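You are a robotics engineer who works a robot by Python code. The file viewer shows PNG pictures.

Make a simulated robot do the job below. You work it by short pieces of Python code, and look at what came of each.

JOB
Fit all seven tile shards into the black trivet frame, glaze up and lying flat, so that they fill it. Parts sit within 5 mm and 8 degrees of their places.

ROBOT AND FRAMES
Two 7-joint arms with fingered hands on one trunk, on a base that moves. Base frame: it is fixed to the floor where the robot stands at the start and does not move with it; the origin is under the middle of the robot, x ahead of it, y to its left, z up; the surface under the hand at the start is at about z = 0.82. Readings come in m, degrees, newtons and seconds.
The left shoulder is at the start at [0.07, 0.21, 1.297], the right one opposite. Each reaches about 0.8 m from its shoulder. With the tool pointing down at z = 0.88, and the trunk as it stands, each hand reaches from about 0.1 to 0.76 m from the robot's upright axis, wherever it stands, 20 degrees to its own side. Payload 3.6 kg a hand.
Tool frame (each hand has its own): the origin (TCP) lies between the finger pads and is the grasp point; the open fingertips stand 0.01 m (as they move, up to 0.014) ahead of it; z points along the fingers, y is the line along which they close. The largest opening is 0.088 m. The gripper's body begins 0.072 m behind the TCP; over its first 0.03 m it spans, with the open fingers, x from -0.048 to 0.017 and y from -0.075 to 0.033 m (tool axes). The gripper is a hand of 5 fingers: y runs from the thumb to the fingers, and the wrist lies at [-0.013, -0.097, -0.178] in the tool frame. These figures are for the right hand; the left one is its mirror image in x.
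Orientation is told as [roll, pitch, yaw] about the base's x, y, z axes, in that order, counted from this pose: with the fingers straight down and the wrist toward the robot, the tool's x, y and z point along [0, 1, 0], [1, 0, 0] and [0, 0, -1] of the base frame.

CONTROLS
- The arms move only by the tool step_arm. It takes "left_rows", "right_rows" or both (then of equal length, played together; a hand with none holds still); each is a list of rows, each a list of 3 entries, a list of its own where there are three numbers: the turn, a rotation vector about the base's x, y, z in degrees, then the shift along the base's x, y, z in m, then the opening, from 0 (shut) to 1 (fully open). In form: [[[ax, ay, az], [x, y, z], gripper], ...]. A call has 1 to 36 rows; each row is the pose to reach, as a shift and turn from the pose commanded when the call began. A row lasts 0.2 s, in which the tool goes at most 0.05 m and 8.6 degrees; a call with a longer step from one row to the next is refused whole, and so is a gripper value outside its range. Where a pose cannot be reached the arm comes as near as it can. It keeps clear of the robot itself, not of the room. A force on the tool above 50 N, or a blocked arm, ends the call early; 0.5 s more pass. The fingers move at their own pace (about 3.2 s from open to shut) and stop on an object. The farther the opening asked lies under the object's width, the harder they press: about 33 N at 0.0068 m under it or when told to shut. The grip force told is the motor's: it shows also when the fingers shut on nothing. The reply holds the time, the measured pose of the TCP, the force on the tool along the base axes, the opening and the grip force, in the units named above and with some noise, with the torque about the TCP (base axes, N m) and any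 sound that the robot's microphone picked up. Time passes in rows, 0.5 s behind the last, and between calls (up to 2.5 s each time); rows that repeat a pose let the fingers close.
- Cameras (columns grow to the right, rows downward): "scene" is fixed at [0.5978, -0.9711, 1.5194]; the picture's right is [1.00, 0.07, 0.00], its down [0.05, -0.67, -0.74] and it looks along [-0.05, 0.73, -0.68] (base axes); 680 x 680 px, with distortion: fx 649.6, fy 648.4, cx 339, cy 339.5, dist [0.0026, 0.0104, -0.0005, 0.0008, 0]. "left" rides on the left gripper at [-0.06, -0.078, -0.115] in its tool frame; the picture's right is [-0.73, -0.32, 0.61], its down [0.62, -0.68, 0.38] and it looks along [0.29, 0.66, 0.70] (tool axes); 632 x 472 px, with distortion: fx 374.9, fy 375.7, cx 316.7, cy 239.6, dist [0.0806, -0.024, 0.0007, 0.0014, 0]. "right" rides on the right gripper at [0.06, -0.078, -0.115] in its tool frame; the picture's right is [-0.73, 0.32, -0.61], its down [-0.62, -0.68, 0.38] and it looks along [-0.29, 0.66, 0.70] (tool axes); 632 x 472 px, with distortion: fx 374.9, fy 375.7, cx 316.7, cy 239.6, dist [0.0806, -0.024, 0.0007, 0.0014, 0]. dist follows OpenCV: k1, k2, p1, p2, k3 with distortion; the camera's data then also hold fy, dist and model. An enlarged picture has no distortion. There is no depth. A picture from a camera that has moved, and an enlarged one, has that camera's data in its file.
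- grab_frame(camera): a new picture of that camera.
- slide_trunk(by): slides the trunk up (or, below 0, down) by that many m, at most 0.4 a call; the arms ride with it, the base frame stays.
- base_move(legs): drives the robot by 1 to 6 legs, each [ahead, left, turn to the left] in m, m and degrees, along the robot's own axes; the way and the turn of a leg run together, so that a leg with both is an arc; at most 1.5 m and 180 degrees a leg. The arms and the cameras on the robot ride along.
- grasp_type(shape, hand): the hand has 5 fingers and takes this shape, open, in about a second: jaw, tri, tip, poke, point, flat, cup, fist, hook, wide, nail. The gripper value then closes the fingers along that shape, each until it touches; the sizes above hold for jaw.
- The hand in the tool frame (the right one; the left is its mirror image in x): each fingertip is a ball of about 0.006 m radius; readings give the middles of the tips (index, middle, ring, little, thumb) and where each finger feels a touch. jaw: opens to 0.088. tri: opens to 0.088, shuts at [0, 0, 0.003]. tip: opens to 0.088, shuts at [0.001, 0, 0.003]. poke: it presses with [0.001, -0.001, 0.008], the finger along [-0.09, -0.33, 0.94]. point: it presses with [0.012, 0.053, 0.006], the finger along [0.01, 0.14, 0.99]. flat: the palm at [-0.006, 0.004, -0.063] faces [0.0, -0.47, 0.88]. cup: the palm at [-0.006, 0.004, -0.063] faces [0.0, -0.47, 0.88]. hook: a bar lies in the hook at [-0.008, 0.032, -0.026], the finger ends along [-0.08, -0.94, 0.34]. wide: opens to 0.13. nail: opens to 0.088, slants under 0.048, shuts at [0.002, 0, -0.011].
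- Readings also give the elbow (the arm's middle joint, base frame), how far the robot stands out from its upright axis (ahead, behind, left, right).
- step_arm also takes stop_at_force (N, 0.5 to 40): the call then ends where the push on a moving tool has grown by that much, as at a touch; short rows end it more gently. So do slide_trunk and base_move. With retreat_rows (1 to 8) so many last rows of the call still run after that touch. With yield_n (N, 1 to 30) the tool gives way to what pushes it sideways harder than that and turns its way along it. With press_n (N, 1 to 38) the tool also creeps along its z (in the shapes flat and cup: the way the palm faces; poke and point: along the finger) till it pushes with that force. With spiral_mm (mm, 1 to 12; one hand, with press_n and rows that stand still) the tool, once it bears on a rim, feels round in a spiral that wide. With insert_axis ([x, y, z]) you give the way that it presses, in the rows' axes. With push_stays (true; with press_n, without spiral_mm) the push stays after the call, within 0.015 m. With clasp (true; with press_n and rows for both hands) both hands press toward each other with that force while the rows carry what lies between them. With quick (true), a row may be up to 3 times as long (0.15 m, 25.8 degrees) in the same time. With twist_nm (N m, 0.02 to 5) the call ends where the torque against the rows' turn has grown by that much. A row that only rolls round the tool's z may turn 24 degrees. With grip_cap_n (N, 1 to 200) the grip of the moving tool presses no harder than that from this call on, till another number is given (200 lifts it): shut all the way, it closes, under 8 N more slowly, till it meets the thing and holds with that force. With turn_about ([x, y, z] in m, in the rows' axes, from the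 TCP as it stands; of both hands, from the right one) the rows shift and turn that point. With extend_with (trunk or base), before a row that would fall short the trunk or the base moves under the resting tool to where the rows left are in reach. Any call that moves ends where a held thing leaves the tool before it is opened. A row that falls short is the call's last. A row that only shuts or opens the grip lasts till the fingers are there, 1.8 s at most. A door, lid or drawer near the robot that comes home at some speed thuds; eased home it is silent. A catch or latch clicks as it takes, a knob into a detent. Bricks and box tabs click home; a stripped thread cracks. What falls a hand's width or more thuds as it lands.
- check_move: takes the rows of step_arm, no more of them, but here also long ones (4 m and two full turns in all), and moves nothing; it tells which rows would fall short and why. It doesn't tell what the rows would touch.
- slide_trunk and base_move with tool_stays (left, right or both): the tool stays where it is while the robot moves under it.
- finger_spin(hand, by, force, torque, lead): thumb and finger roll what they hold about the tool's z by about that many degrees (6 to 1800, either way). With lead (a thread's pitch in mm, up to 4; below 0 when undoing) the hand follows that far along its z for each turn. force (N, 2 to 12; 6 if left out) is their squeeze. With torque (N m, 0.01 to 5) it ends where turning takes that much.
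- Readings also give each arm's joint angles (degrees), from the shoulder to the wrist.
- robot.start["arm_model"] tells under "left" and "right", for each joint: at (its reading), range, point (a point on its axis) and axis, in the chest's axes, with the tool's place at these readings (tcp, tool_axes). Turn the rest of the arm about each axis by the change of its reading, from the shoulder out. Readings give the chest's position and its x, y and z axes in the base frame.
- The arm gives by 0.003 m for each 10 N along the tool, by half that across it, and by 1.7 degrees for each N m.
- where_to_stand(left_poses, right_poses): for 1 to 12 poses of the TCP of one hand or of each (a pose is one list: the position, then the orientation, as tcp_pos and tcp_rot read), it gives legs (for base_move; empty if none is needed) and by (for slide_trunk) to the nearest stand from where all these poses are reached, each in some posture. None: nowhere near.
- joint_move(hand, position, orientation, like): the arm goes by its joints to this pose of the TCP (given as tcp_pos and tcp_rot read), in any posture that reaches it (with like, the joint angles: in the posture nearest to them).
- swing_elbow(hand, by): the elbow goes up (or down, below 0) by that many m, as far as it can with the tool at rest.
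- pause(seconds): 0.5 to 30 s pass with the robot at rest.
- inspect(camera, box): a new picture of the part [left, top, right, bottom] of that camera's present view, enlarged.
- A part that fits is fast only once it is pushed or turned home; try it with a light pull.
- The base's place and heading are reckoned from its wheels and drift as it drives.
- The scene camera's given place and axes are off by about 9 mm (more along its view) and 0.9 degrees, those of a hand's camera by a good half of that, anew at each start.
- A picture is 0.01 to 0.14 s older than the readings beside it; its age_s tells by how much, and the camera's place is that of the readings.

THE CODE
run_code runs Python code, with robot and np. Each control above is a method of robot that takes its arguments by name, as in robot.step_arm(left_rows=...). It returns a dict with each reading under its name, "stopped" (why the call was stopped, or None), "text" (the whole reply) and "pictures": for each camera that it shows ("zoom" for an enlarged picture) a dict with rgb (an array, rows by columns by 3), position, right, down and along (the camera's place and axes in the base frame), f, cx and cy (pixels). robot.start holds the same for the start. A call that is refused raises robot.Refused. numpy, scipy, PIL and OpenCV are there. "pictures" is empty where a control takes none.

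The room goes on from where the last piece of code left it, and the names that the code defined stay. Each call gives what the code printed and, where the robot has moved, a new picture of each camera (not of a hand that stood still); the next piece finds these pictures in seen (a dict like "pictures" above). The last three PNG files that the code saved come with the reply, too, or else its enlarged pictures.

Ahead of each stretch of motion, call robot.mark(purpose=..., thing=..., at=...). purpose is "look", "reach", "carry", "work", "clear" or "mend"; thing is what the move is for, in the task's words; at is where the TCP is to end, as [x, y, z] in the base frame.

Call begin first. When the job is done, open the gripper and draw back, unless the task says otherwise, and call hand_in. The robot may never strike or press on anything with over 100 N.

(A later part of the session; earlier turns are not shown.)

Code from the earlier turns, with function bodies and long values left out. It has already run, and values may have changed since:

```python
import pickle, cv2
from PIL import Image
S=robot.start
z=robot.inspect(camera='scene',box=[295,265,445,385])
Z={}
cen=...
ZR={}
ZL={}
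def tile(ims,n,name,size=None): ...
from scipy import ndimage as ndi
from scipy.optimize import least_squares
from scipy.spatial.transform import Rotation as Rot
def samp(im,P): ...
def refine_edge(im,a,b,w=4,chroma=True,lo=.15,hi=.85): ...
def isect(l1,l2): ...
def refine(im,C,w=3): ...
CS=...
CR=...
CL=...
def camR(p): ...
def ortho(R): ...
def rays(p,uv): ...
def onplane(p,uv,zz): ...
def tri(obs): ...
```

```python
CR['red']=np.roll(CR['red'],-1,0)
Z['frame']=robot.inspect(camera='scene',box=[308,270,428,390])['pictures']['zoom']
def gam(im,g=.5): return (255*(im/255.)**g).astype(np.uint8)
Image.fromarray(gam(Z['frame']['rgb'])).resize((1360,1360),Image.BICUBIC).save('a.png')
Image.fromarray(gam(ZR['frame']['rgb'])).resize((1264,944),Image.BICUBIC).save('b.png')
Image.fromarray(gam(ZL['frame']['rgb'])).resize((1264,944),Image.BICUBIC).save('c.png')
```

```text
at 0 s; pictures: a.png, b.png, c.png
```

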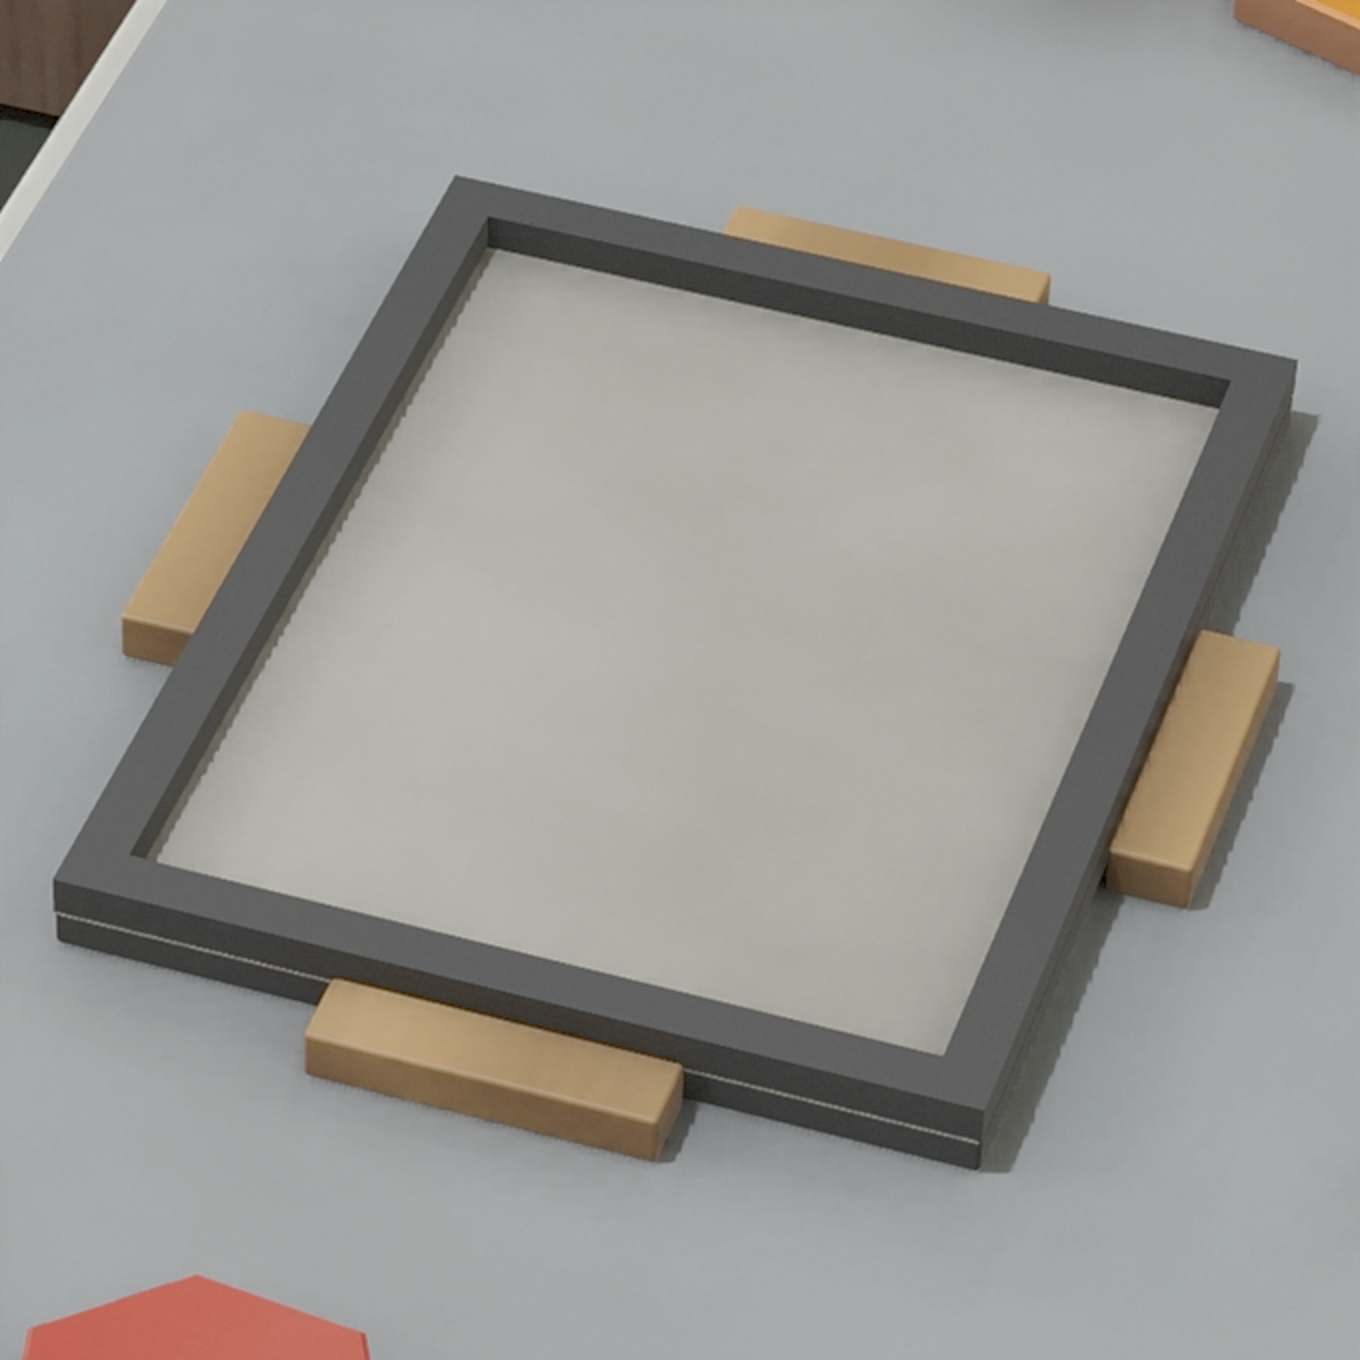

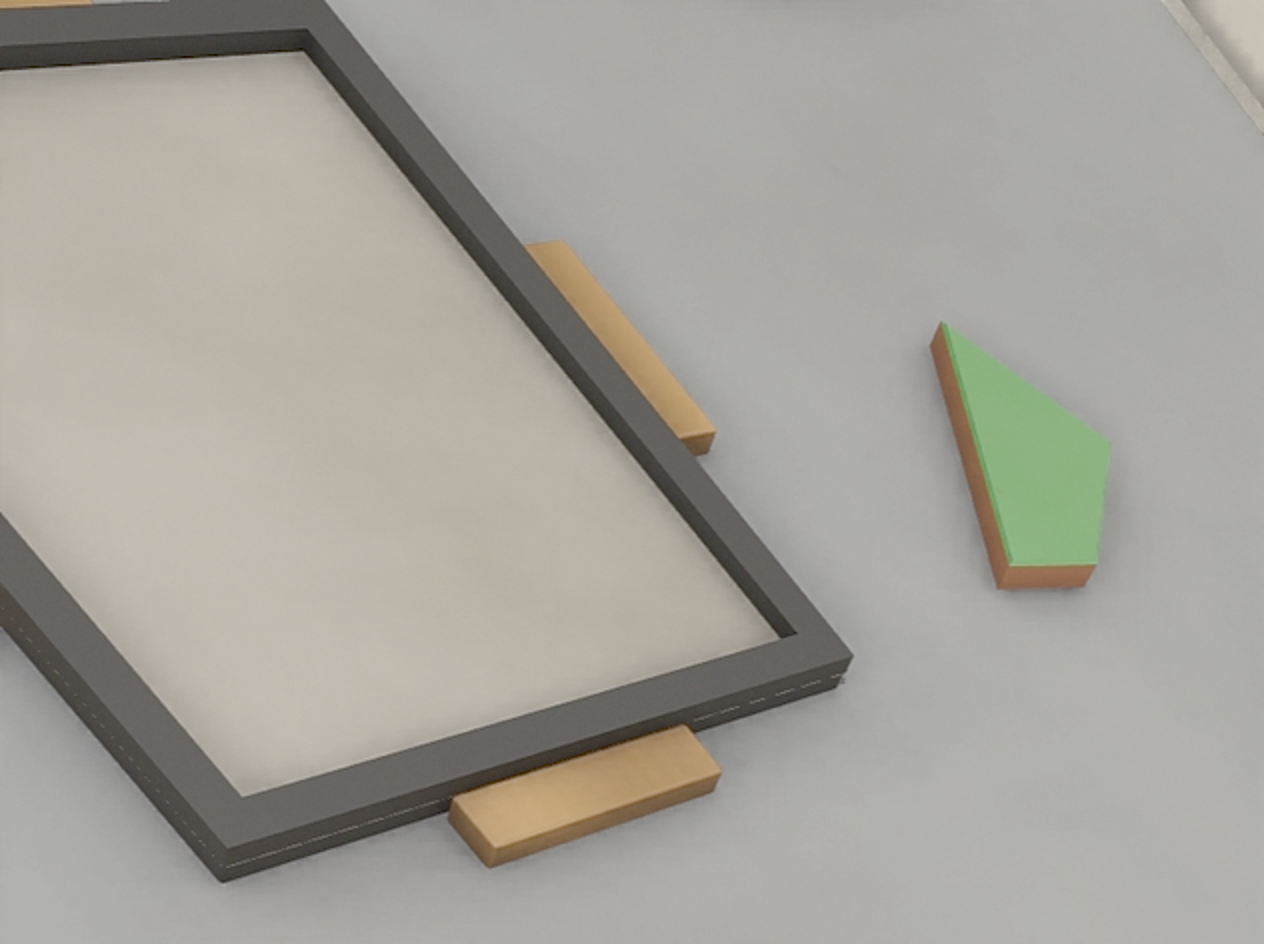

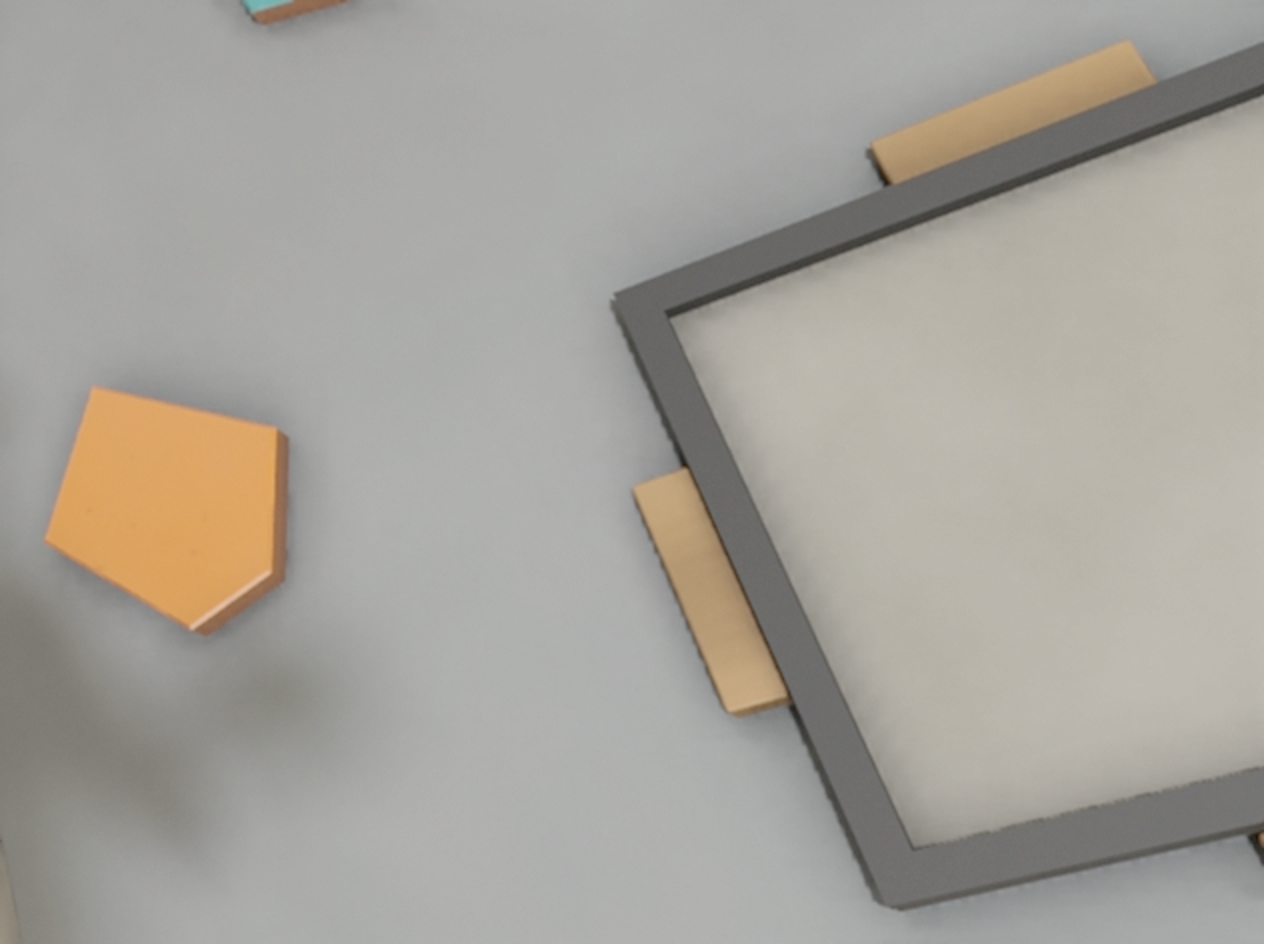

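```python
names=list(CS)
OBS=[] # (cam, pic meta, key, idx, uv, sigma px)
def meta(p): return {a:b for a,b in p.items() if a!='rgb'}
def add(cam,p,key,idx,uv,s=.7,view=0): OBS.append(dict(cam=cam,o=np.array(p['position'],float),R=ortho(camR(p)),f=p['f'],key=key,idx=idx,xy=rays(p,uv)[0,:2],s=s,view=view))
for cam,D,ZZ in (('scene',CS,Z),('right',CR,ZR),('left',CL,ZL)):
    for k in D:
        for i,uv in enumerate(D[k]): add(cam,ZZ[k],k,i,uv)
h=lambda u,v:(u/2-.5,v/2-.5)
for key,l in {'ot':{0:(456,175),1:(53,879),2:(984,1111),3:(1298,360)},'it':{0:(489,216),1:(130,855),2:(944,1054),3:(1231,380)},'if':{0:(490,247)},'of':{1:(55,912),2:(980,1142)},'ob':{1:(57,940),2:(978,1169)}}.items():
    for i,uv in l.items(): add('scene',Z['frame'],key,i,h(*uv))
for key,l in {'it':{1:(243,797),2:(798,633),3:(308,29)},'if':{3:(303,51)},'ot':{1:(228,849),2:(853,656)},'ob':{1:(222,882)}}.items():
    for i,uv in l.items(): add('right',ZR['frame'],key,i,h(*uv))
for key,l in {'it':{3:(665,311),0:(915,849)},'ot':{3:(614,294)}}.items():
    for i,uv in l.items(): add('left',ZL['frame'],key,i,h(*uv))
add('left',ZL['green'],'green',0,(194,324),1.2);add('left',ZL['green'],'green',3,(371,140.5),1.2)
for k,i,uv in [('orange',2,(326,436)),('teal',1,(183,383)),('teal',2,(475,446)),('red',2,(217,424)),('red',3,(372,469)),('white',1,(167,450)),('white',2,(504,420)),('yellow',2,(310,520)),('blue',1,(269,565))]:
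    add('scene',Z[k],k+'_b',i,np.array(uv)-.5,1.)
off={};n=0
for k in names: off[k]=n;n+=len(CS[k])
SG=np.array([(-1,1),(-1,-1),(1,-1),(1,1)])
def R2(a): return np.array([[np.cos(a),-np.sin(a)],[np.sin(a),np.cos(a)]])
ci={'scene':0,'right':6,'left':12}
# x: 18 cam, 18 ztable,19 tile edge h,20 frame top h,21 floor h,22,23 centre,24 ang,25,26 half,27 wall, 28.. pts
def pt(x,key,i):
    if key in off: return np.r_[x[28+2*(off[key]+i):30+2*(off[key]+i)],x[18]+x[19]]
    if key.endswith('_b'): k=key[:-2];return np.r_[x[28+2*(off[k]+i):30+2*(off[k]+i)],x[18]]
    hw=x[25:27]+(x[27] if key[0]=='o' else 0)
    return np.r_[x[22:24]+R2(x[24])@(SG[i]*hw),x[18]+{'t':x[20],'f':x[21],'b':0}[key[1]]]
def res(x):
    r=[]
    dR={c:Rot.from_rotvec(x[j+3:j+6]).as_matrix() for c,j in ci.items()}
    for o in OBS:
        j=ci[o['cam']]
        q=dR[o['cam']].T@(o['R'].T@(pt(x,o['key'],o['idx'])-o['o'])-x[j:j+3])
        r+=list((q[:2]/q[2]-o['xy'])*o['f']/o['s'])
    r+=list(x[0:3]/[.005,.005,.009])+list(x[3:6]/np.radians(.6))
    for j in (6,12): r+=list(x[j:j+3]/.0035)+list(x[j+3:j+6]/np.radians(.35))
    return np.array(r)
x0=np.r_[np.zeros(18),.82,.008,.012,.006,.6,-.17,-.2,.06,.08,.01,np.concatenate([onplane(Z[k],CS[k],.828)[:,:2].ravel() for k in names])]
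sol=least_squares(res,x0,x_scale=.01);X=sol.x
sd=np.sqrt(np.diag(np.linalg.inv(sol.jac.T@sol.jac)))
print('rms',np.sqrt((sol.fun**2).mean()),abs(sol.fun).max())
for c,j in ci.items(): print(c,X[j:j+3],np.degrees(X[j+3:j+6]),sd[j:j+3])
print(X[18:28],np.degrees(X[24]));print(sd[18:28])
P={k:X[28+2*off[k]:28+2*(off[k]+len(CS[k]))].reshape(-1,2) for k in names}
def area_c(p):
    q=np.roll(p,-1,0);c=p[:,0]*q[:,1]-q[:,0]*p[:,1];A=c.sum()/2;return A,((p+q)*c[:,None]).sum(0)/6/A
tot=0
for k,p in P.items():
    e=np.roll(p,-1,0)-p;a=np.arctan2(e[:,1],e[:,0]);A,c=area_c(p);tot+=A
    print(k,c,round(A*1e6),'len',np.round(np.linalg.norm(e,axis=1)*1e3,1),'ang',np.round(180-np.degrees((a-np.roll(a,1))%(2*np.pi)),1))
print(tot,4*X[25]*X[26])
```

```text
rms 0.45786084505782165 2.1870075422473034
scene [ 0.0032 -0.0067 -0.0072] [ 0.501   0.164  -0.1269] [0.0033 0.0031 0.0061]
right [-0.0016  0.0023  0.0041] [ 0.1105 -0.0294  0.0611] [0.0025 0.0025 0.0023]
left [-0.0002  0.0008 -0.0025] [0.1789 0.2571 0.2231] [0.0028 0.0026 0.0025]
[ 0.8316  0.0085  0.0114  0.0054  0.5966 -0.1707 -0.2721  0.0583  0.0765  0.0081] -15.591624575523955
[0.0042 0.0001 0.0002 0.0002 0.0028 0.0028 0.0035 0.0005 0.0006 0.0001]
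orange [0.708  0.0082] 2792 len [24.5 36.1 52.9 43.4 47.6] ang [117.3 125.4 104.8  90.  102.5]
teal [ 0.826  -0.1151] 2742 len [47.  70.9 23.  46.8 23.7] ang [115.   77.5  89.9 126.8 130.8]
green [ 0.7252 -0.259 ] 1684 len [70.9 23.  41.3 45. ] ang [ 53.2  77.6 121.6 107.6]
red [ 0.5383 -0.3371] 2467 len [23.9 41.2 35.1 26.4 35.4 24.4] ang [129.6 119.9 105.6 116.4 125.2 123.2]
white [ 0.6282 -0.4482] 1834 len [43.8 65.3 35.5 35.2] ang [112.5  61.   75.3 111.2]
yellow [ 0.4763 -0.5316] 2652 len [23.6 54.7 46.5 40.  35.3] ang [132.5 102.5  90.   97.8 117.1]
blue [ 0.6962 -0.6264] 2792 len [67.7 30.6 44.6 26.5 40. ] ang [ 82.1  90.1 119.  122.2 126.6]
0.016962897003047532 0.01783941230888759
at 0 s; pictures: none, as the robot has not moved
```

```python
C0={k:area_c(P[k])[1] for k in names}
SH={k:P[k]-C0[k] for k in names}
a_,b_=X[25:27]
FC=SG*[a_,b_]
def edge_ang(p,i): e=p[(i+1)%len(p)]-p[i];return np.arctan2(e[1],e[0])
# sides: 0: corner0->1 (x=-a, long), 1: y=-b short, 2: x=+a, 3: y=+b
side_dir=[-np.pi/2,0,np.pi/2,np.pi]
init={}
for k,v,c in (('orange',3,1),('teal',2,2),('yellow',2,3),('blue',1,0)):
    th=side_dir[c]-edge_ang(SH[k],v);init[k]=np.r_[FC[c]-R2(th)@SH[k][v],th]
def poly(k,q): return SH[k]@R2(q[2]).T+q[:2]
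th=side_dir[2]-edge_ang(SH['green'],0);init['green']=np.r_[poly('teal',init['teal'])[3]+[0,.002]-R2(th)@SH['green'][0],th]
th=side_dir[0]-edge_ang(SH['white'],1);init['white']=np.r_[poly('blue',init['blue'])[2]-[0,.002]-R2(th)@SH['white'][1],th]
allv=np.concatenate([poly(k,init[k]) for k in init])
best=None
gp=poly('green',init['green'])
for i in range(6):
    th=edge_ang(gp,2)+np.pi-edge_ang(SH['red'],i);q=np.r_[gp[3]-R2(th)@SH['red'][i],th]
    e=np.linalg.norm(poly('red',q)[:,None]-allv[None],axis=2).min(1).sum()
    if best is None or e<best[0]:best=(e,q)
init['red']=best[1];print(best)
pairs=[];walls=[]
for k in names:
    p=poly(k,init[k])
    for i in range(len(p)):
        A,B=p[i],p[(i+1)%len(p)]
        for s,(ax,sg) in enumerate(((0,-1),(1,-1),(0,1),(1,1))):
            if abs(A[ax]*sg-[a_,b_][ax])<.003 and abs(B[ax]*sg-[a_,b_][ax])<.003: walls.append((k,i,ax,sg))
        for m in names:
            if m<=k: continue
            q=poly(m,init[m])
            for j in range(len(q)):
                if np.linalg.norm(q[j]-B)<.007 and np.linalg.norm(q[(j+1)%len(q)]-A)<.007: pairs.append((k,i,m,j))
print(len(walls),len(pairs),pairs)
def gaps(Q):
    g=[];w=[]
    for k,i,m,j in pairs:
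        p=poly(k,Q[k]);q=poly(m,Q[m]);a=edge_ang(p,i);nn=np.array([np.sin(a),-np.cos(a)])
        g+=[(q[j]-p[i])@nn,(q[(j+1)%len(q)]-p[i])@nn]
    for k,i,ax,sg in walls:
        p=poly(k,Q[k]);w+=[[a_,b_][ax]-p[i][ax]*sg,[a_,b_][ax]-p[(i+1)%len(p)][ax]*sg]
    return np.array(g),np.array(w)
def rr(y):
    g,w=gaps({k:y[3*i:3*i+3] for i,k in enumerate(names)});return np.r_[g-y[-2],w-y[-1]]*1e3
s2=least_squares(rr,np.r_[np.concatenate([init[k] for k in names]),.001,.001])
print(s2.x[-2:]*1e3,abs(s2.fun).max())
LAY={k:s2.x[3*i:3*i+3] for i,k in enumerate(names)}
wrap=lambda a:(a+180)%360-180
for k in names: print(k,LAY[k][:2],'turn A',round(wrap(np.degrees(LAY[k][2]+X[24]))),'turn B',round(wrap(np.degrees(LAY[k][2]+X[24])+180)))
nb={}
for k,i,m,j in pairs: nb[k,i]=m;nb[m,j]=k
for k,i,ax,sg in walls: nb[k,i]='wall'
for k in names:
    p=SH[k];N=len(p)
    for i in range(N):
        for j in range(i+1,N):
            d=wrap(np.degrees(edge_ang(p,i)-edge_ang(p,j))+180)
            if abs(d)<45:
                t=edge_ang(p,i)-np.radians(d)/2;u=np.array([np.cos(t),np.sin(t)]);v=np.array([-u[1],u[0]])
                si=sorted([p[i]@u,p[(i+1)%N]@u]);sj=sorted([p[j]@u,p[(j+1)%N]@u]);lo=max(si[0],sj[0]);hi=min(si[1],sj[1])
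                s=np.clip(0,lo,hi);l=(u*s,u*s+v)
                w=np.linalg.norm(isect(l,(p[i],p[(i+1)%N]))-isect(l,(p[j],p[(j+1)%N])))
                print(k,i,nb[k,i],j,nb[k,j],'wedge',round(d,1),'overlap',round(lo*1e3),round(hi*1e3),'w',round(w*1e3,1))
col={'orange':(230,120,20),'teal':(20,150,150),'green':(50,150,50),'red':(200,30,30),'white':(235,235,220),'yellow':(230,200,30),'blue':(40,80,200)}
im=np.full((900,750,3),90,np.uint8);T=lambda p:np.int32(np.round(np.c_[375+p[:,0]*5000,450-p[:,1]*5000]))
cv2.polylines(im,[T(FC)],True,(0,0,0),1)
for k in names:
    p=poly(k,LAY[k]);cv2.fillPoly(im,[T(p)],col[k])
    for i in range(len(p)):
        m=(p[i]+p[(i+1)%len(p)])/2*.8+.2*LAY[k][:2];cv2.putText(im,str(i),tuple(map(int,T(m[None])[0])),0,.6,(0,0,0),2)
    cv2.circle(im,tuple(map(int,T(LAY[k][None,:2])[0])),3,(0,0,0),-1)
Image.fromarray(im).save('a.png')
def corr(p,cam,x=None):
    x=X if x is None else x
    j=ci[cam];R=ortho(camR(p));q=dict(p);q['position']=np.array(p['position'])+R@x[j:j+3];R=R@Rot.from_rotvec(x[j+3:j+6]).as_matrix()
    q['right'],q['down'],q['along']=R.T;return q
sc=corr(S['pictures']['scene'],'scene')
print(onplane(sc,[(127,573),(365,203),(143,555),(349,231),(580,276),(527,660),(597,255),(555,670),(60,678)],.83))
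print(onplane(sc,[(222,415),(200,392),(110,386),(20,515),(150,530)],.25))
```

```text
(np.float64(0.011765765670874387), array([0.006 , 0.0019, 2.8288]))
10 12 [('orange', 0, 'red', 5), ('orange', 1, 'white', 2), ('orange', 4, 'teal', 0), ('green', 1, 'yellow', 0), ('green', 2, 'red', 1), ('green', 3, 'teal', 3), ('red', 0, 'teal', 4), ('red', 2, 'yellow', 4), ('red', 4, 'white', 3), ('blue', 2, 'white', 0), ('blue', 3, 'red', 3), ('blue', 4, 'yellow', 3)]
[1.625  0.3428] 0.35088563778285387
orange [-0.0333 -0.0467] turn A -146 turn B 34
teal [ 0.0218 -0.0552] turn A 0 turn B 180
green [ 0.0441 -0.0133] turn A -153 turn B 27
red [0.0041 0.0026] turn A 147 turn B -33
white [-0.0416  0.0089] turn A -116 turn B 64
yellow [0.0343 0.0487] turn A 124 turn B -56
blue [-0.024   0.0545] turn A -119 turn B 61
orange 0 red 3 wall wedge -39.8 overlap -22 1 w 65.0
orange 1 white 3 wall wedge 14.8 overlap -14 21 w 58.9
orange 2 wall 4 teal wedge 12.5 overlap -20 27 w 49.7
teal 0 orange 2 wall wedge -12.6 overlap -6 17 w 65.9
teal 1 wall 3 green wedge 36.7 overlap -11 34 w 46.6
teal 1 wall 4 red wedge -12.5 overlap -22 2 w 50.9
green 0 wall 2 red wedge 19.2 overlap -15 26 w 31.7
red 0 teal 3 blue wedge -18.0 overlap -14 6 w 57.8
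red 1 green 3 blue wedge 42.0 overlap 1 25 w 55.1
red 1 green 4 white wedge -12.8 overlap -21 14 w 48.5
red 2 yellow 5 orange wedge 4.8 overlap -13 12 w 55.8
white 0 blue 2 orange wedge -43.7 overlap -20 13 w 51.5
white 1 wall 3 red wedge 6.5 overlap -15 20 w 36.7
yellow 0 green 2 wall wedge 12.6 overlap -3 20 w 59.6
yellow 1 wall 3 blue wedge 7.9 overlap -14 26 w 50.2
yellow 2 wall 4 red wedge 34.9 overlap -10 23 w 56.3
blue 0 wall 2 white wedge 29.1 overlap -13 31 w 47.5
blue 0 wall 3 red wedge -28.7 overlap -23 3 w 52.6
blue 1 wall 4 yellow wedge 7.8 overlap -19 11 w 64.6
[[ 0.3344 -0.6161  0.83  ]
 [ 0.5724  0.2326  0.83  ]
 [ 0.346  -0.5927  0.83  ]
 [ 0.5454  0.1225  0.83  ]
 [ 0.9697  0.0051  0.83  ]
 [ 0.7782 -0.68    0.83  ]
 [ 1.015   0.0749  0.83  ]
 [ 0.8054 -0.6878  0.83  ]
 [ 0.3024 -0.7323  0.83  ]]
[[ 0.2221  0.1272  0.25  ]
 [ 0.1462  0.2039  0.25  ]
 [-0.1028  0.2077  0.25  ]
 [-0.1708 -0.2016  0.25  ]
 [ 0.1321 -0.2179  0.25  ]]
at 0 s; pictures: a.png
```

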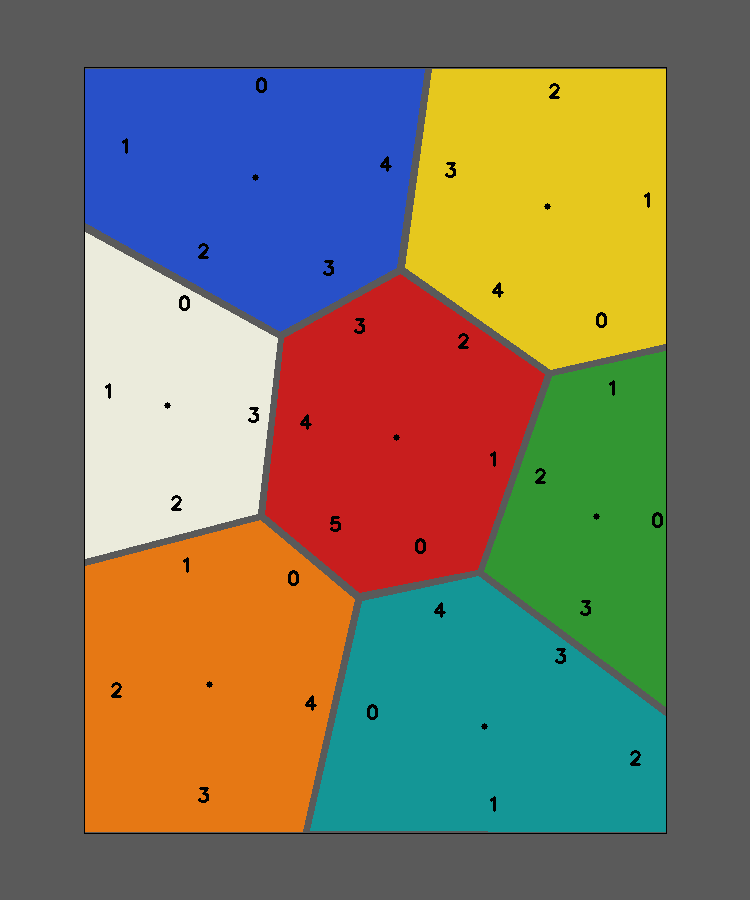

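```python
import time
AM=S['arm_model']
R0=np.array([[0,1,0],[1,0,0],[0,0,-1.]]).T
def rpy2R(r): return Rot.from_euler('xyz',r,degrees=True).as_matrix()@R0
def R2rpy(R): return Rot.from_matrix(R@R0.T).as_euler('xyz',degrees=True)
def rod(a,t):
    K=np.array([[0,-a[2],a[1]],[a[2],0,-a[0]],[-a[1],a[0],0]]);return np.eye(3)+np.sin(t)*K+(1-np.cos(t))*K@K
AMn={h:dict(at=np.array(m['at']),rg=np.array(m['range']),p=np.array(m['point']),a=np.array(m['axis'])/np.linalg.norm(m['axis'],axis=1)[:,None],t=np.array(m['tcp']),R=ortho(np.array(m['tool_axes']).T)) for h,m in AM.items()}
def fk(h,q):
    m=AMn[h];R=np.eye(3);t=np.zeros(3);ps=[];ax=[]
    for i in range(7):
        ps.append(R@m['p'][i]+t);ax.append(R@m['a'][i])
        Ri=rod(m['a'][i],np.radians(q[i]-m['at'][i]));t=t+R@(m['p'][i]-Ri@m['p'][i]);R=R@Ri
    return R@m['t']+t,R@m['R'],np.array(ps),np.array(ax)
def ik(h,p,R,q,it=60,null=.15):
    m=AMn[h];lo,hi=m['rg'].T;mid=(lo+hi)/2;hw=(hi-lo)/2;q=np.array(q,float)
    for n in range(it):
        t,Rt,ps,ax=fk(h,q);e=np.r_[p-t,.25*cv2.Rodrigues(R@Rt.T)[0].ravel()]
        J=np.r_[np.cross(ax,t-ps).T,.25*ax.T];Ji=J.T@np.linalg.inv(J@J.T+1e-4*np.eye(6))
        g=np.exp(-(q-lo)/15)-np.exp(-(hi-q)/15)
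        dq=Ji@e+(np.eye(7)-Ji@J)@g*(null*4 if n<it-8 else 0)
        dq*=min(1,.4/max(abs(dq).max(),1e-9));q=np.clip(q+np.degrees(dq),lo,hi)
    return q,np.linalg.norm(e),np.minimum(q-lo,hi-q).min()
seeds={'right':[[6,145,-48,129,27,7,97],[40,60,-60,80,30,-20,40],[60,30,-60,60,0,0,0]],'left':[[99,12,-93,89,62,-81,79],[40,60,-60,80,30,-20,40],[40,60,60,80,-30,-20,-40]]}
def reach(h,pos,yaw,base=(0,0,0),dz=0):
    Rb=Rot.from_euler('z',base[2],degrees=True).as_matrix();c=np.array([base[0],base[1],1.297+dz])
    out=[ik(h,Rb.T@(np.array(pos)-c),Rb.T@rpy2R([0,0,yaw]),s,40) for s in seeds[h]]
    ok=[o for o in out if o[1]<.001]
    return max(ok,key=lambda o:o[2]) if ok else (None,min(o[1] for o in out),-1)
def target(k):
    return X[22:24]+R2(X[24]+np.pi)@LAY[k][:2], wrap(np.degrees(LAY[k][2]+X[24])+180)
cands={'orange':[(2,4),(1,3)],'teal':[(1,4),(0,2)],'green':[(0,2)],'red':[(2,5),(1,4)],'white':[(1,3)],'yellow':[(0,2),(1,3)],'blue':[(1,4)]}
for k in names:
    for i,j in cands[k]:
        p=SH[k];d=wrap(np.degrees(edge_ang(p,i)-edge_ang(p,j))+180);y=wrap(np.degrees(edge_ang(p,i))-d/2-90)
        print(k,(i,j),'fingers on',i,': pick yaw',round(y),'place',round(y+target(k)[1]),'| on',j,round(wrap(y+180)),round(wrap(y+180)+target(k)[1]),C0[k],target(k)[0])
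yaws=list(range(-180,180,20));t0=time.time()
print(' '*22,*['%4d'%y for y in yaws])
for base in ((0,0,0),(.12,-.08,-15)):
  print(base)
  for hd in ('right','left'):
    for nm,pos in (('frame',X[22:24]),('tealT',target('teal')[0]),('teal',C0['teal']),('orange',C0['orange']),('blue',C0['blue'])):
        if hd=='left' and nm=='blue': continue
        print('%6s %15s'%(hd,nm),*['%4d'%reach(hd,np.r_[pos,.845],y,base)[2] for y in yaws])
print(time.time()-t0)
```

```text
orange (2, 4) fingers on 2 : pick yaw -56 place -22 | on 4 124 158 [0.708  0.0082] [ 0.6412 -0.1346]
orange (1, 3) fingers on 1 : pick yaw -132 place -98 | on 3 48 82 [0.708  0.0082] [ 0.6412 -0.1346]
teal (1, 4) fingers on 1 : pick yaw -99 place 81 | on 4 81 261 [ 0.826  -0.1151] [ 0.5903 -0.1117]
teal (0, 2) fingers on 0 : pick yaw 158 place 338 | on 2 -22 158 [ 0.826  -0.1151] [ 0.5903 -0.1117]
green (0, 2) fingers on 0 : pick yaw 128 place 155 | on 2 -52 -25 [ 0.7252 -0.259 ] [ 0.5576 -0.146 ]
red (2, 5) fingers on 2 : pick yaw -109 place -143 | on 5 71 37 [ 0.5383 -0.3371] [ 0.5919 -0.172 ]
red (1, 4) fingers on 1 : pick yaw -175 place -208 | on 4 5 -28 [ 0.5383 -0.3371] [ 0.5919 -0.172 ]
white (1, 3) fingers on 1 : pick yaw -83 place -19 | on 3 97 161 [ 0.6282 -0.4482] [ 0.6342 -0.1904]
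yellow (0, 2) fingers on 0 : pick yaw 137 place 81 | on 2 -43 -99 [ 0.4763 -0.5316] [ 0.5504 -0.2084]
yellow (1, 3) fingers on 1 : pick yaw -143 place -199 | on 3 37 -19 [ 0.4763 -0.5316] [ 0.5504 -0.2084]
blue (1, 4) fingers on 1 : pick yaw -80 place -20 | on 4 100 160 [ 0.6962 -0.6264] [ 0.605  -0.2297]
                       -180 -160 -140 -120 -100  -80  -60  -40  -20    0   20   40   60   80  100  120  140  160
(0, 0, 0)
 right           frame   -1   -1   -1   -1   -1    3    5    9   18   32   46   53   40   24   -1   -1   -1   -1
 right           tealT   -1   -1   -1   -1   -1    0    2    6   14   27   41   51   45   32   -1   -1   -1   -1
 right            teal   -1   -1   -1   -1   -1   -1   -1   -1   -1   -1   -1   -1   -1   -1   -1   -1   -1   -1
 right          orange   -1   -1   -1   -1   -1   -1   -1   -1   -1   -1   -1   -1   -1   -1   -1   -1   -1   -1
 right            blue   -1   -1   -1   -1   -1   -1   -1   -1   -1   -1   -1   -1   -1   -1   -1   -1   -1   -1
  left           frame   -1   -1   -1   -1   -1   -1   -1   -1   -1   -1   -1   -1   -1   -1   -1   -1   -1   -1
  left           tealT   -1   -1   -1   -1   -1   -1   -1   13   12    4   -1   -1   -1   -1   -1   -1   -1   -1
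  left            teal   -1   -1   -1   -1   -1   -1   -1   -1   -1   -1   -1   -1   -1   -1   -1   -1   -1   -1
  left          orange   -1   -1   -1   -1   -1   -1   -1   -1   -1   -1   -1   -1   -1   -1   -1   -1   -1   -1
(0.12, -0.08, -15)
 right           frame   -1   -1   -1   -1   -1   -1   -1    2    7   17   31   43   42   37   27    9   -1   -1
 right           tealT   -1   -1   -1   -1   -1   -1   -1    0    6   13   27   36   35   31   24   10   -1   -1
 right            teal   -1   -1   -1   -1   -1   -1   -1   -1   -1   -1   -1   -1   -1   -1   -1   -1   -1   -1
 right          orange   -1   -1   -1   -1   -1   -1   -1   -1   -1   -1   -1   -1   -1   -1   -1   -1   -1   -1
 right            blue   -1   -1   -1   -1   -1   -1   -1   -1   -1   -1   -1   -1   -1   -1   -1   -1   -1   -1
  left           frame   -1    5   20   35   43   49   45   31   18    9    5    3    0   -1   -1   -1   -1   -1
  left           tealT    2   11   22   36   45   50   45   34   18    8    4    2    1    1   -1   -1   -1   -1
  left            teal   -1   -1   -1   -1   -1   -1   -1   -1   22   17   -1   -1   -1   -1   -1   -1   -1   -1
  left          orange   -1   -1   -1    9   28   39   54   51   42   27   16   10    6    3   -1   -1   -1   -1
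6.667694807052612
at 0 s; pictures: none, as the robot has not moved
```

```python
opts={'orange':[(-56,-22),(-132,-98),(48,82)],'teal':[(-99,81),(81,-99),(-22,158),(158,-22)],'green':[(-52,-25),(128,155)],'red':[(71,37),(-109,-143),(5,-28)],'white':[(-83,-19),(97,161)],'yellow':[(137,81),(-43,-99),(37,-19)],'blue':[(-80,-20),(100,160),(6,67)]}
nrm=np.array([.963,-.27]);lat=np.array([.27,.963])
t0=time.time()
for s,t,hdg,dz in [(.2,0,-15,-.1),(.2,-.07,-15,-.1),(.2,-.14,-15,-.1),(.2,-.07,-15,-.2),(.2,-.07,-15,0),(.26,-.07,-15,-.1),(.26,-.07,-15,0),(.15,-.07,-15,-.15)]:
    b=np.r_[nrm*s+lat*t,hdg];print(s,t,hdg,dz,b)
    for k in names:
        o=[]
        for y0,y1 in opts[k]:
            for hd in ('right','left'):
                m0=reach(hd,np.r_[C0[k],.845],y0,b,dz)[2];m1=reach(hd,np.r_[target(k)[0],.855],y1,b,dz)[2]
                if min(m0,m1)>0 or (k=='teal' and max(m0,m1)>0): o.append('%s %d>%d:%d,%d'%(hd[0],y0,y1,m0,m1))
        print('   ',k,' | '.join(o))
print(time.time()-t0)
rc=corr(S['pictures']['right'],'right')
for zz in (0,.45,.75): print(onplane(rc,[(80,445),(80,460),(135,410),(170,445)],zz))
robot.inspect(camera='right',box=[0,260,284,472])
robot.inspect(camera='scene',box=[0,360,320,680]);
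```

```text
0.2 0 -15 -0.1 [  0.1926  -0.054  -15.    ]
    orange l -56>-22:34,13 | l -132>-98:17,41 | r 48>82:20,37 | l 48>82:3,0
    teal r -99>81:-1,41 | l -99>81:18,-1 | l 81>-99:-1,30 | r -22>158:8,6 | l -22>158:32,-1 | l 158>-22:-1,7
    green l -52>-25:35,7
    red r 71>37:34,26 | l -109>-143:23,24
    white r -83>-19:4,11
    yellow r 37>-19:42,2
    blue r -80>-20:17,8 | r 6>67:40,39
0.2 -0.07 -15 -0.1 [  0.1737  -0.1214 -15.    ]
    orange l -56>-22:39,15 | l -132>-98:12,40 | r 48>82:5,34
    teal r -99>81:-1,36 | l -99>81:13,-1 | l 81>-99:-1,29 | r -22>158:-1,0 | l -22>158:36,-1 | l 158>-22:-1,8
    green l -52>-25:39,5
    red r 71>37:33,29 | l -109>-143:36,22 | l 5>-28:3,12
    white l -83>-19:14,13
    yellow r 137>81:2,36
    blue r -80>-20:12,10 | r 6>67:45,42
0.2 -0.14 -15 -0.1 [  0.1548  -0.1888 -15.    ]
    orange l -56>-22:46,20 | l -132>-98:5,36
    teal r -99>81:-1,24 | l 81>-99:0,31 | l -22>158:40,-1 | l 158>-22:-1,10
    green l -52>-25:41,7
    red r 71>37:34,28 | l -109>-143:41,21 | l 5>-28:5,15
    white l -83>-19:28,15
    yellow r 137>81:7,40 | l -43>-99:5,27
    blue r 6>67:44,41
0.2 -0.07 -15 -0.2 [  0.1737  -0.1214 -15.    ]
    orange l -56>-22:31,15 | l -132>-98:4,33 | r 48>82:8,34 | l 48>82:2,2
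    teal r -99>81:-1,37 | l -99>81:12,0 | l 81>-99:-1,22 | l -22>158:30,-1 | r 158>-22:-1,8 | l 158>-22:-1,3
    green l -52>-25:35,2
    red r 71>37:25,25 | l -109>-143:37,18 | r 5>-28:6,13 | l 5>-28:4,10
    white r -83>-19:4,15 | l -83>-19:17,16
    yellow r 137>81:6,28 | r 37>-19:24,14
    blue r -80>-20:8,15 | r 6>67:36,36
0.2 -0.07 -15 0 [  0.1737  -0.1214 -15.    ]
    orange l -56>-22:53,19 | l -132>-98:14,45
    teal r -99>81:-1,33 | l 81>-99:-1,43 | l -22>158:45,-1 | r 158>-22:-1,4 | l 158>-22:-1,14
    green r -52>-25:2,5 | l -52>-25:41,11
    red r 71>37:47,33 | l -109>-143:32,27 | r 5>-28:24,4 | l 5>-28:0,15
    white r -83>-19:1,6
    yellow r 137>81:8,44 | r 37>-19:46,8
    blue r -80>-20:21,7 | r 6>67:33,47
0.26 -0.07 -15 -0.1 [  0.2315  -0.1376 -15.    ]
    orange l -56>-22:26,7 | l -132>-98:16,28 | r 48>82:9,38
    teal r -99>81:-1,38 | l -99>81:25,-1 | l 81>-99:-1,17 | r -22>158:0,10 | l -22>158:31,-1
    green r 128>155:3,17
    red r 71>37:20,22 | l -109>-143:38,27
    white l -83>-19:20,7 | r 97>161:21,4
    yellow r 137>81:4,24 | r 37>-19:22,1
    blue r 6>67:47,30
0.26 -0.07 -15 0 [  0.2315  -0.1376 -15.    ]
    orange l -56>-22:41,12 | l -132>-98:21,41 | r 48>82:4,34
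    teal r -99>81:-1,36 | l -99>81:30,-1 | l 81>-99:0,31 | r -22>158:-1,8 | l -22>158:39,-1 | r 158>-22:-1,4 | l 158>-22:-1,14
    green r -52>-25:0,6 | l -52>-25:41,14
    red r 71>37:35,26 | l -109>-143:36,33 | r 5>-28:20,6
    white r -83>-19:0,7 | l -83>-19:15,10 | r 97>161:24,2
    yellow r 137>81:12,38 | r 37>-19:36,11
    blue r -80>-20:13,8 | r 6>67:57,44
0.15 -0.07 -15 -0.15 [  0.1255  -0.1079 -15.    ]
    orange l -56>-22:43,20 | l -132>-98:3,33 | l 48>82:4,0
    teal r -99>81:-1,35 | l -99>81:-1,1 | l 81>-99:-1,36 | l -22>158:36,-1 | r 158>-22:-1,11 | l 158>-22:-1,15
    green l -52>-25:39,13
    red r 71>37:35,33 | l -109>-143:34,15 | r 5>-28:20,11 | l 5>-28:6,18
    white l -83>-19:6,18
    yellow r 37>-19:37,12
    blue r -80>-20:14,14 | r 6>67:37,39
13.772963047027588
[[ 0.3777 -0.5595  0.    ]
 [ 0.352  -0.5812  0.    ]
 [ 0.498  -0.6269  0.    ]
 [ 0.4667 -0.7668  0.    ]]
[[ 0.3407 -0.4983  0.45  ]
 [ 0.3243 -0.5122  0.45  ]
 [ 0.4179 -0.5416  0.45  ]
 [ 0.3978 -0.6313  0.45  ]]
[[ 0.3161 -0.4576  0.75  ]
 [ 0.3058 -0.4663  0.75  ]
 [ 0.3644 -0.4847  0.75  ]
 [ 0.3518 -0.5409  0.75  ]]
at 0 s; pictures: 021_zoom.png, 022_zoom.png
```

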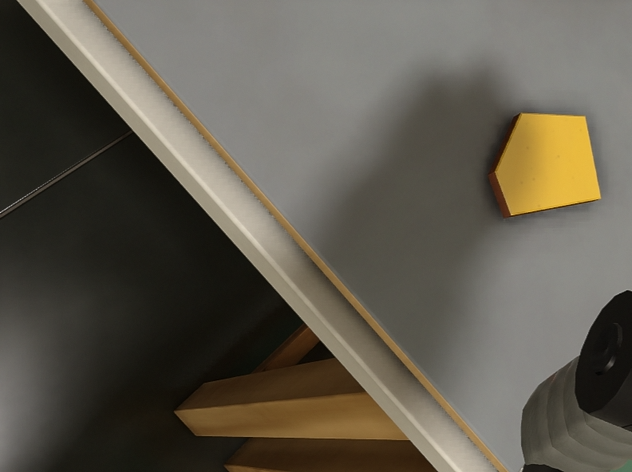

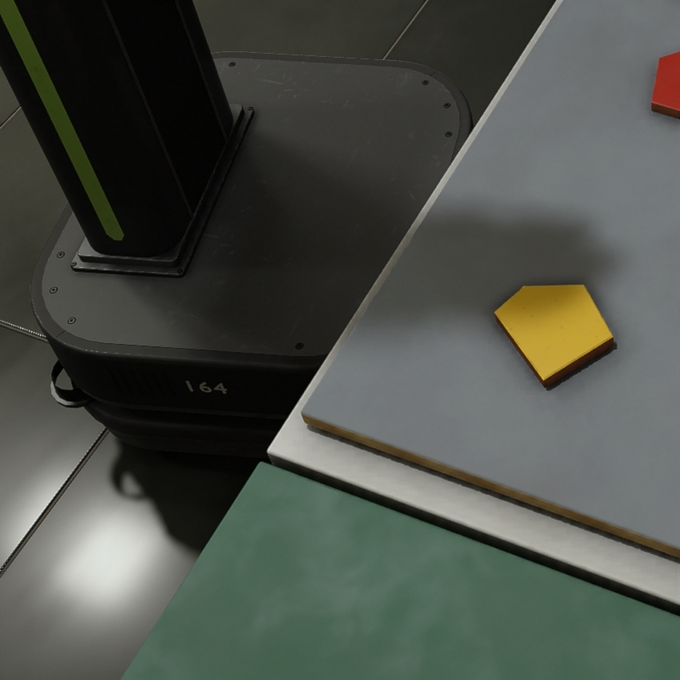

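```python
from scipy.interpolate import RegularGridInterpolator as RGI
rng=np.random.default_rng(0)
def m1(hd,pos,y,b,dz):
    Rb=Rot.from_euler('z',b[2],degrees=True).as_matrix();c=np.array([b[0],b[1],1.297+dz])
    best=-99
    for s in ([60,60,-70,80,40,-20,60],):
        q,e,m=ik(hd,Rb.T@(np.array(pos)-c),Rb.T@rpy2R([0,0,y]),s,40)
        best=max(best,m if e<.001 else -e*300)
    return best
t0=time.time()
out=[]
while time.time()-t0<45:
    s,t,hdg,dz=rng.uniform([.12,-.2,-55,-.2],[.3,.12,20,.05])
    b=np.r_[nrm*s+lat*t,hdg]
    for hd,y0,y1 in (('left',-104,76),('left',-20,160),('right',-24,156),('right',85,-95)):
        a=m1(hd,np.r_[C0['teal'],.845],y0,b,dz)
        if a<3: continue
        c=m1(hd,np.r_[target('teal')[0],.86],y1,b,dz)
        if c>0: out.append((min(a,c),hd,y0,s,t,hdg,dz,a,c))
out.sort(reverse=True)
for key in (('left',-104),('left',-20),('right',-24),('right',85)):
    for o in [o for o in out if o[1:3]==key][:6]: print(o[1:3],np.round(o[3:],2))
```

```text
('left', -104) [ 0.22 -0.06 -5.77 -0.2   4.01  3.99]
('left', -104) [  0.18  -0.01 -14.43  -0.19   6.61   3.56]
('left', -104) [ 0.22 -0.08 -9.56 -0.2   7.28  1.75]
('left', -104) [  0.13   0.12 -36.61  -0.19  15.39   0.75]
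('left', -104) [  0.19  -0.02 -15.21  -0.17  10.74   0.49]
('left', -104) [ 0.25 -0.05 -7.51 -0.2  15.09  0.36]
('left', -20) [  0.29   0.03 -49.24   0.04  25.66  24.53]
('left', -20) [  0.28  -0.1  -51.12   0.03  41.36  23.07]
('left', -20) [  0.3    0.04 -46.37   0.04  22.8   24.41]
('left', -20) [  0.23  -0.04 -53.77   0.04  42.49  22.57]
('left', -20) [  0.29  -0.12 -49.     0.03  41.22  22.42]
('left', -20) [  0.28   0.02 -39.5    0.04  26.23  22.09]
('right', -24) [ 0.22 -0.05  5.29  0.02 18.63 19.6 ]
('right', -24) [ 0.14 -0.01 19.83  0.04 26.03 18.4 ]
('right', -24) [ 0.2   0.08 14.54  0.01 17.99 21.18]
('right', -24) [ 0.2   0.06  7.54 -0.01 17.96 19.14]
('right', -24) [ 0.18 -0.02 18.2  -0.   17.9  20.95]
('right', -24) [ 0.24  0.09 -5.51  0.   17.81 18.31]
('right', 85) [  0.26   0.12 -29.57  -0.19   6.14   1.02]
at 0 s; pictures: none, as the robot has not moved
```

```python
o2={'teal':[('right',-22,158)],'orange':[('right',48,82),('left',-132,-98)],'white':[('right',97,161),('right',-83,-19),('left',-83,-19)],'blue':[('right',-80,-20),('right',100,160)],'yellow':[('right',137,81),('right',-43,-99),('left',-43,-99),('right',37,-19)],'green':[('right',128,155),('right',-52,-25),('left',-52,-25)],'red':[('right',71,37)]}
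t0=time.time();out=[]
while time.time()-t0<50:
    s,t,hdg,dz=rng.uniform([.17,-.2,-20,-.12],[.32,.1,15,.08])
    b=np.r_[nrm*s+lat*t,hdg];ms=[];det=[]
    for k,ol in o2.items():
        v=[]
        for hd,y0,y1 in ol:
            a=m1(hd,np.r_[C0[k],.845],y0,b,dz)
            if a>0:a=min(a,m1(hd,np.r_[target(k)[0],.86],y1,b,dz))
            v.append(round(a))
        ms.append(max(v));det.append((k,v))
        if ms[-1]<2:break
    else: out.append((min(ms),np.round([s,t,hdg,dz],2).tolist(),det))
out.sort(key=lambda o:-o[0]);print(len(out))
for o in out[:25]:print(o)
```

```text
156
(16, [0.29, 0.05, -3.04, 0.08], [('teal', [16]), ('orange', [16, 27]), ('white', [18, 3, -99]), ('blue', [17, -25]), ('yellow', [18, -11, -99, 21]), ('green', [16, 7, 9]), ('red', [30])])
(15, [0.32, 0.09, -8.91, 0.07], [('teal', [15]), ('orange', [7, 35]), ('white', [17, 5, -99]), ('blue', [17, -28]), ('yellow', [8, -3, -99, 20]), ('green', [16, 7, 12]), ('red', [28])])
(14, [0.32, 0.01, -4.88, 0.07], [('teal', [14]), ('orange', [31, 29]), ('white', [19, -5, -83]), ('blue', [19, -16]), ('yellow', [21, -16, -99, 22]), ('green', [20, 10, 22]), ('red', [19])])
(14, [0.29, 0.05, 2.84, 0.08], [('teal', [14]), ('orange', [36, 3]), ('white', [20, 4, -99]), ('blue', [16, -23]), ('yellow', [21, -12, -99, 21]), ('green', [20, -3, -9]), ('red', [28])])
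(14, [0.3, -0.01, -6.42, 0.07], [('teal', [18]), ('orange', [25, 7]), ('white', [15, -2, -77]), ('blue', [18, -18]), ('yellow', [19, -20, -99, 20]), ('green', [14, 9, 20]), ('red', [14])])
(14, [0.31, -0.01, -10.22, 0.08], [('teal', [14]), ('orange', [22, 31]), ('white', [15, -9, -66]), ('blue', [19, -18]), ('yellow', [19, -16, -99, 22]), ('green', [14, 10, 22]), ('red', [14])])
(13, [0.29, -0.02, 4.26, 0.07], [('teal', [13]), ('orange', [37, 9]), ('white', [20, -3, -99]), ('blue', [18, -14]), ('yellow', [26, -24, -99, 20]), ('green', [21, 8, 12]), ('red', [29])])
(13, [0.28, -0.05, 2.9, 0.03], [('teal', [13]), ('orange', [32, 11]), ('white', [17, -4, -82]), ('blue', [13, -12]), ('yellow', [22, -38, -99, 15]), ('green', [19, 0, 12]), ('red', [25])])
(13, [0.25, 0.01, 7.61, 0.07], [('teal', [18]), ('orange', [18, -4]), ('white', [18, 4, -99]), ('blue', [13, -23]), ('yellow', [22, -23, -99, 19]), ('green', [16, 0, -38]), ('red', [31])])
(13, [0.31, -0.05, -8.09, 0.03], [('teal', [13]), ('orange', [19, 26]), ('white', [15, -4, 2]), ('blue', [14, -11]), ('yellow', [19, -31, -42, 16]), ('green', [17, 4, 17]), ('red', [26])])
(13, [0.27, -0.05, 8.91, 0.04], [('teal', [13]), ('orange', [37, 7]), ('white', [19, -5, -95]), ('blue', [14, -10]), ('yellow', [28, -39, -99, 16]), ('green', [22, -1, 10]), ('red', [27])])
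(12, [0.32, 0.04, -11.29, 0.04], [('teal', [12]), ('orange', [33, 34]), ('white', [16, 0, -99]), ('blue', [15, -20]), ('yellow', [14, -15, -99, 19]), ('green', [16, 8, 19]), ('red', [24])])
(12, [0.27, -0.04, 13.49, 0.02], [('teal', [12]), ('orange', [36, 2]), ('white', [20, -6, -99]), ('blue', [12, -11]), ('yellow', [21, -44, -99, -23]), ('green', [23, 1, 1]), ('red', [19])])
(12, [0.28, -0.09, 7.43, 0.03], [('teal', [14]), ('orange', [29, 8]), ('white', [18, -6, -37]), ('blue', [12, -5]), ('yellow', [28, -46, -46, -44]), ('green', [21, -15, 15]), ('red', [24])])
(12, [0.3, 0.1, -6.39, 0.04], [('teal', [13]), ('orange', [2, 32]), ('white', [16, 5, -99]), ('blue', [12, -28]), ('yellow', [-4, -10, -99, 16]), ('green', [14, -2, 7]), ('red', [23])])
(11, [0.31, 0.06, -2.83, 0.06], [('teal', [11]), ('orange', [39, 30]), ('white', [19, 3, -99]), ('blue', [16, -22]), ('yellow', [18, -11, -99, 19]), ('green', [19, -1, 10]), ('red', [24])])
(11, [0.3, -0.08, 2.28, 0.02], [('teal', [11]), ('orange', [27, 6]), ('white', [18, -7, -22]), ('blue', [11, -9]), ('yellow', [23, -43, -51, 13]), ('green', [22, 2, 11]), ('red', [20])])
(11, [0.31, 0.01, 0.47, -0.01], [('teal', [11]), ('orange', [28, 25]), ('white', [19, -11, -69]), ('blue', [11, -7]), ('yellow', [13, -33, -99, 8]), ('green', [22, -1, 13]), ('red', [11])])
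(11, [0.29, -0.06, 12.57, 0.01], [('teal', [11]), ('orange', [32, 11]), ('white', [22, -14, -41]), ('blue', [11, -4]), ('yellow', [17, -47, -99, -21]), ('green', [26, -1, 10]), ('red', [17])])
(11, [0.31, 0.06, 2.77, 0.08], [('teal', [11]), ('orange', [40, 26]), ('white', [21, 4, -99]), ('blue', [18, -22]), ('yellow', [23, -9, -99, 21]), ('green', [22, 4, 0]), ('red', [26])])
(11, [0.28, -0.15, 14.52, 0.04], [('teal', [16]), ('orange', [25, -10]), ('white', [20, -12, -59]), ('blue', [10, 11]), ('yellow', [30, -57, -46, 11]), ('green', [25, -1, 18]), ('red', [19])])
(11, [0.27, 0.07, -5.42, 0.05], [('teal', [17]), ('orange', [4, 28]), ('white', [15, 6, -99]), ('blue', [11, -29]), ('yellow', [2, -14, -99, 17]), ('green', [11, 1, 6]), ('red', [28])])
(11, [0.31, -0.04, -9.89, 0.0], [('teal', [12]), ('orange', [21, 26]), ('white', [15, -3, 6]), ('blue', [11, -12]), ('yellow', [14, -34, -52, 14]), ('green', [16, 2, 15]), ('red', [22])])
(11, [0.26, -0.1, 14.4, 0.03], [('teal', [13]), ('orange', [37, -8]), ('white', [20, -7, -92]), ('blue', [11, -4]), ('yellow', [26, -52, -99, -36]), ('green', [23, 3, 7]), ('red', [24])])
(11, [0.29, -0.07, 4.46, 0.03], [('teal', [11]), ('orange', [29, 11]), ('white', [19, -8, -31]), ('blue', [12, -13]), ('yellow', [25, -42, -89, 14]), ('green', [23, 3, 13]), ('red', [22])])
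at 0 s; pictures: none, as the robot has not moved
```

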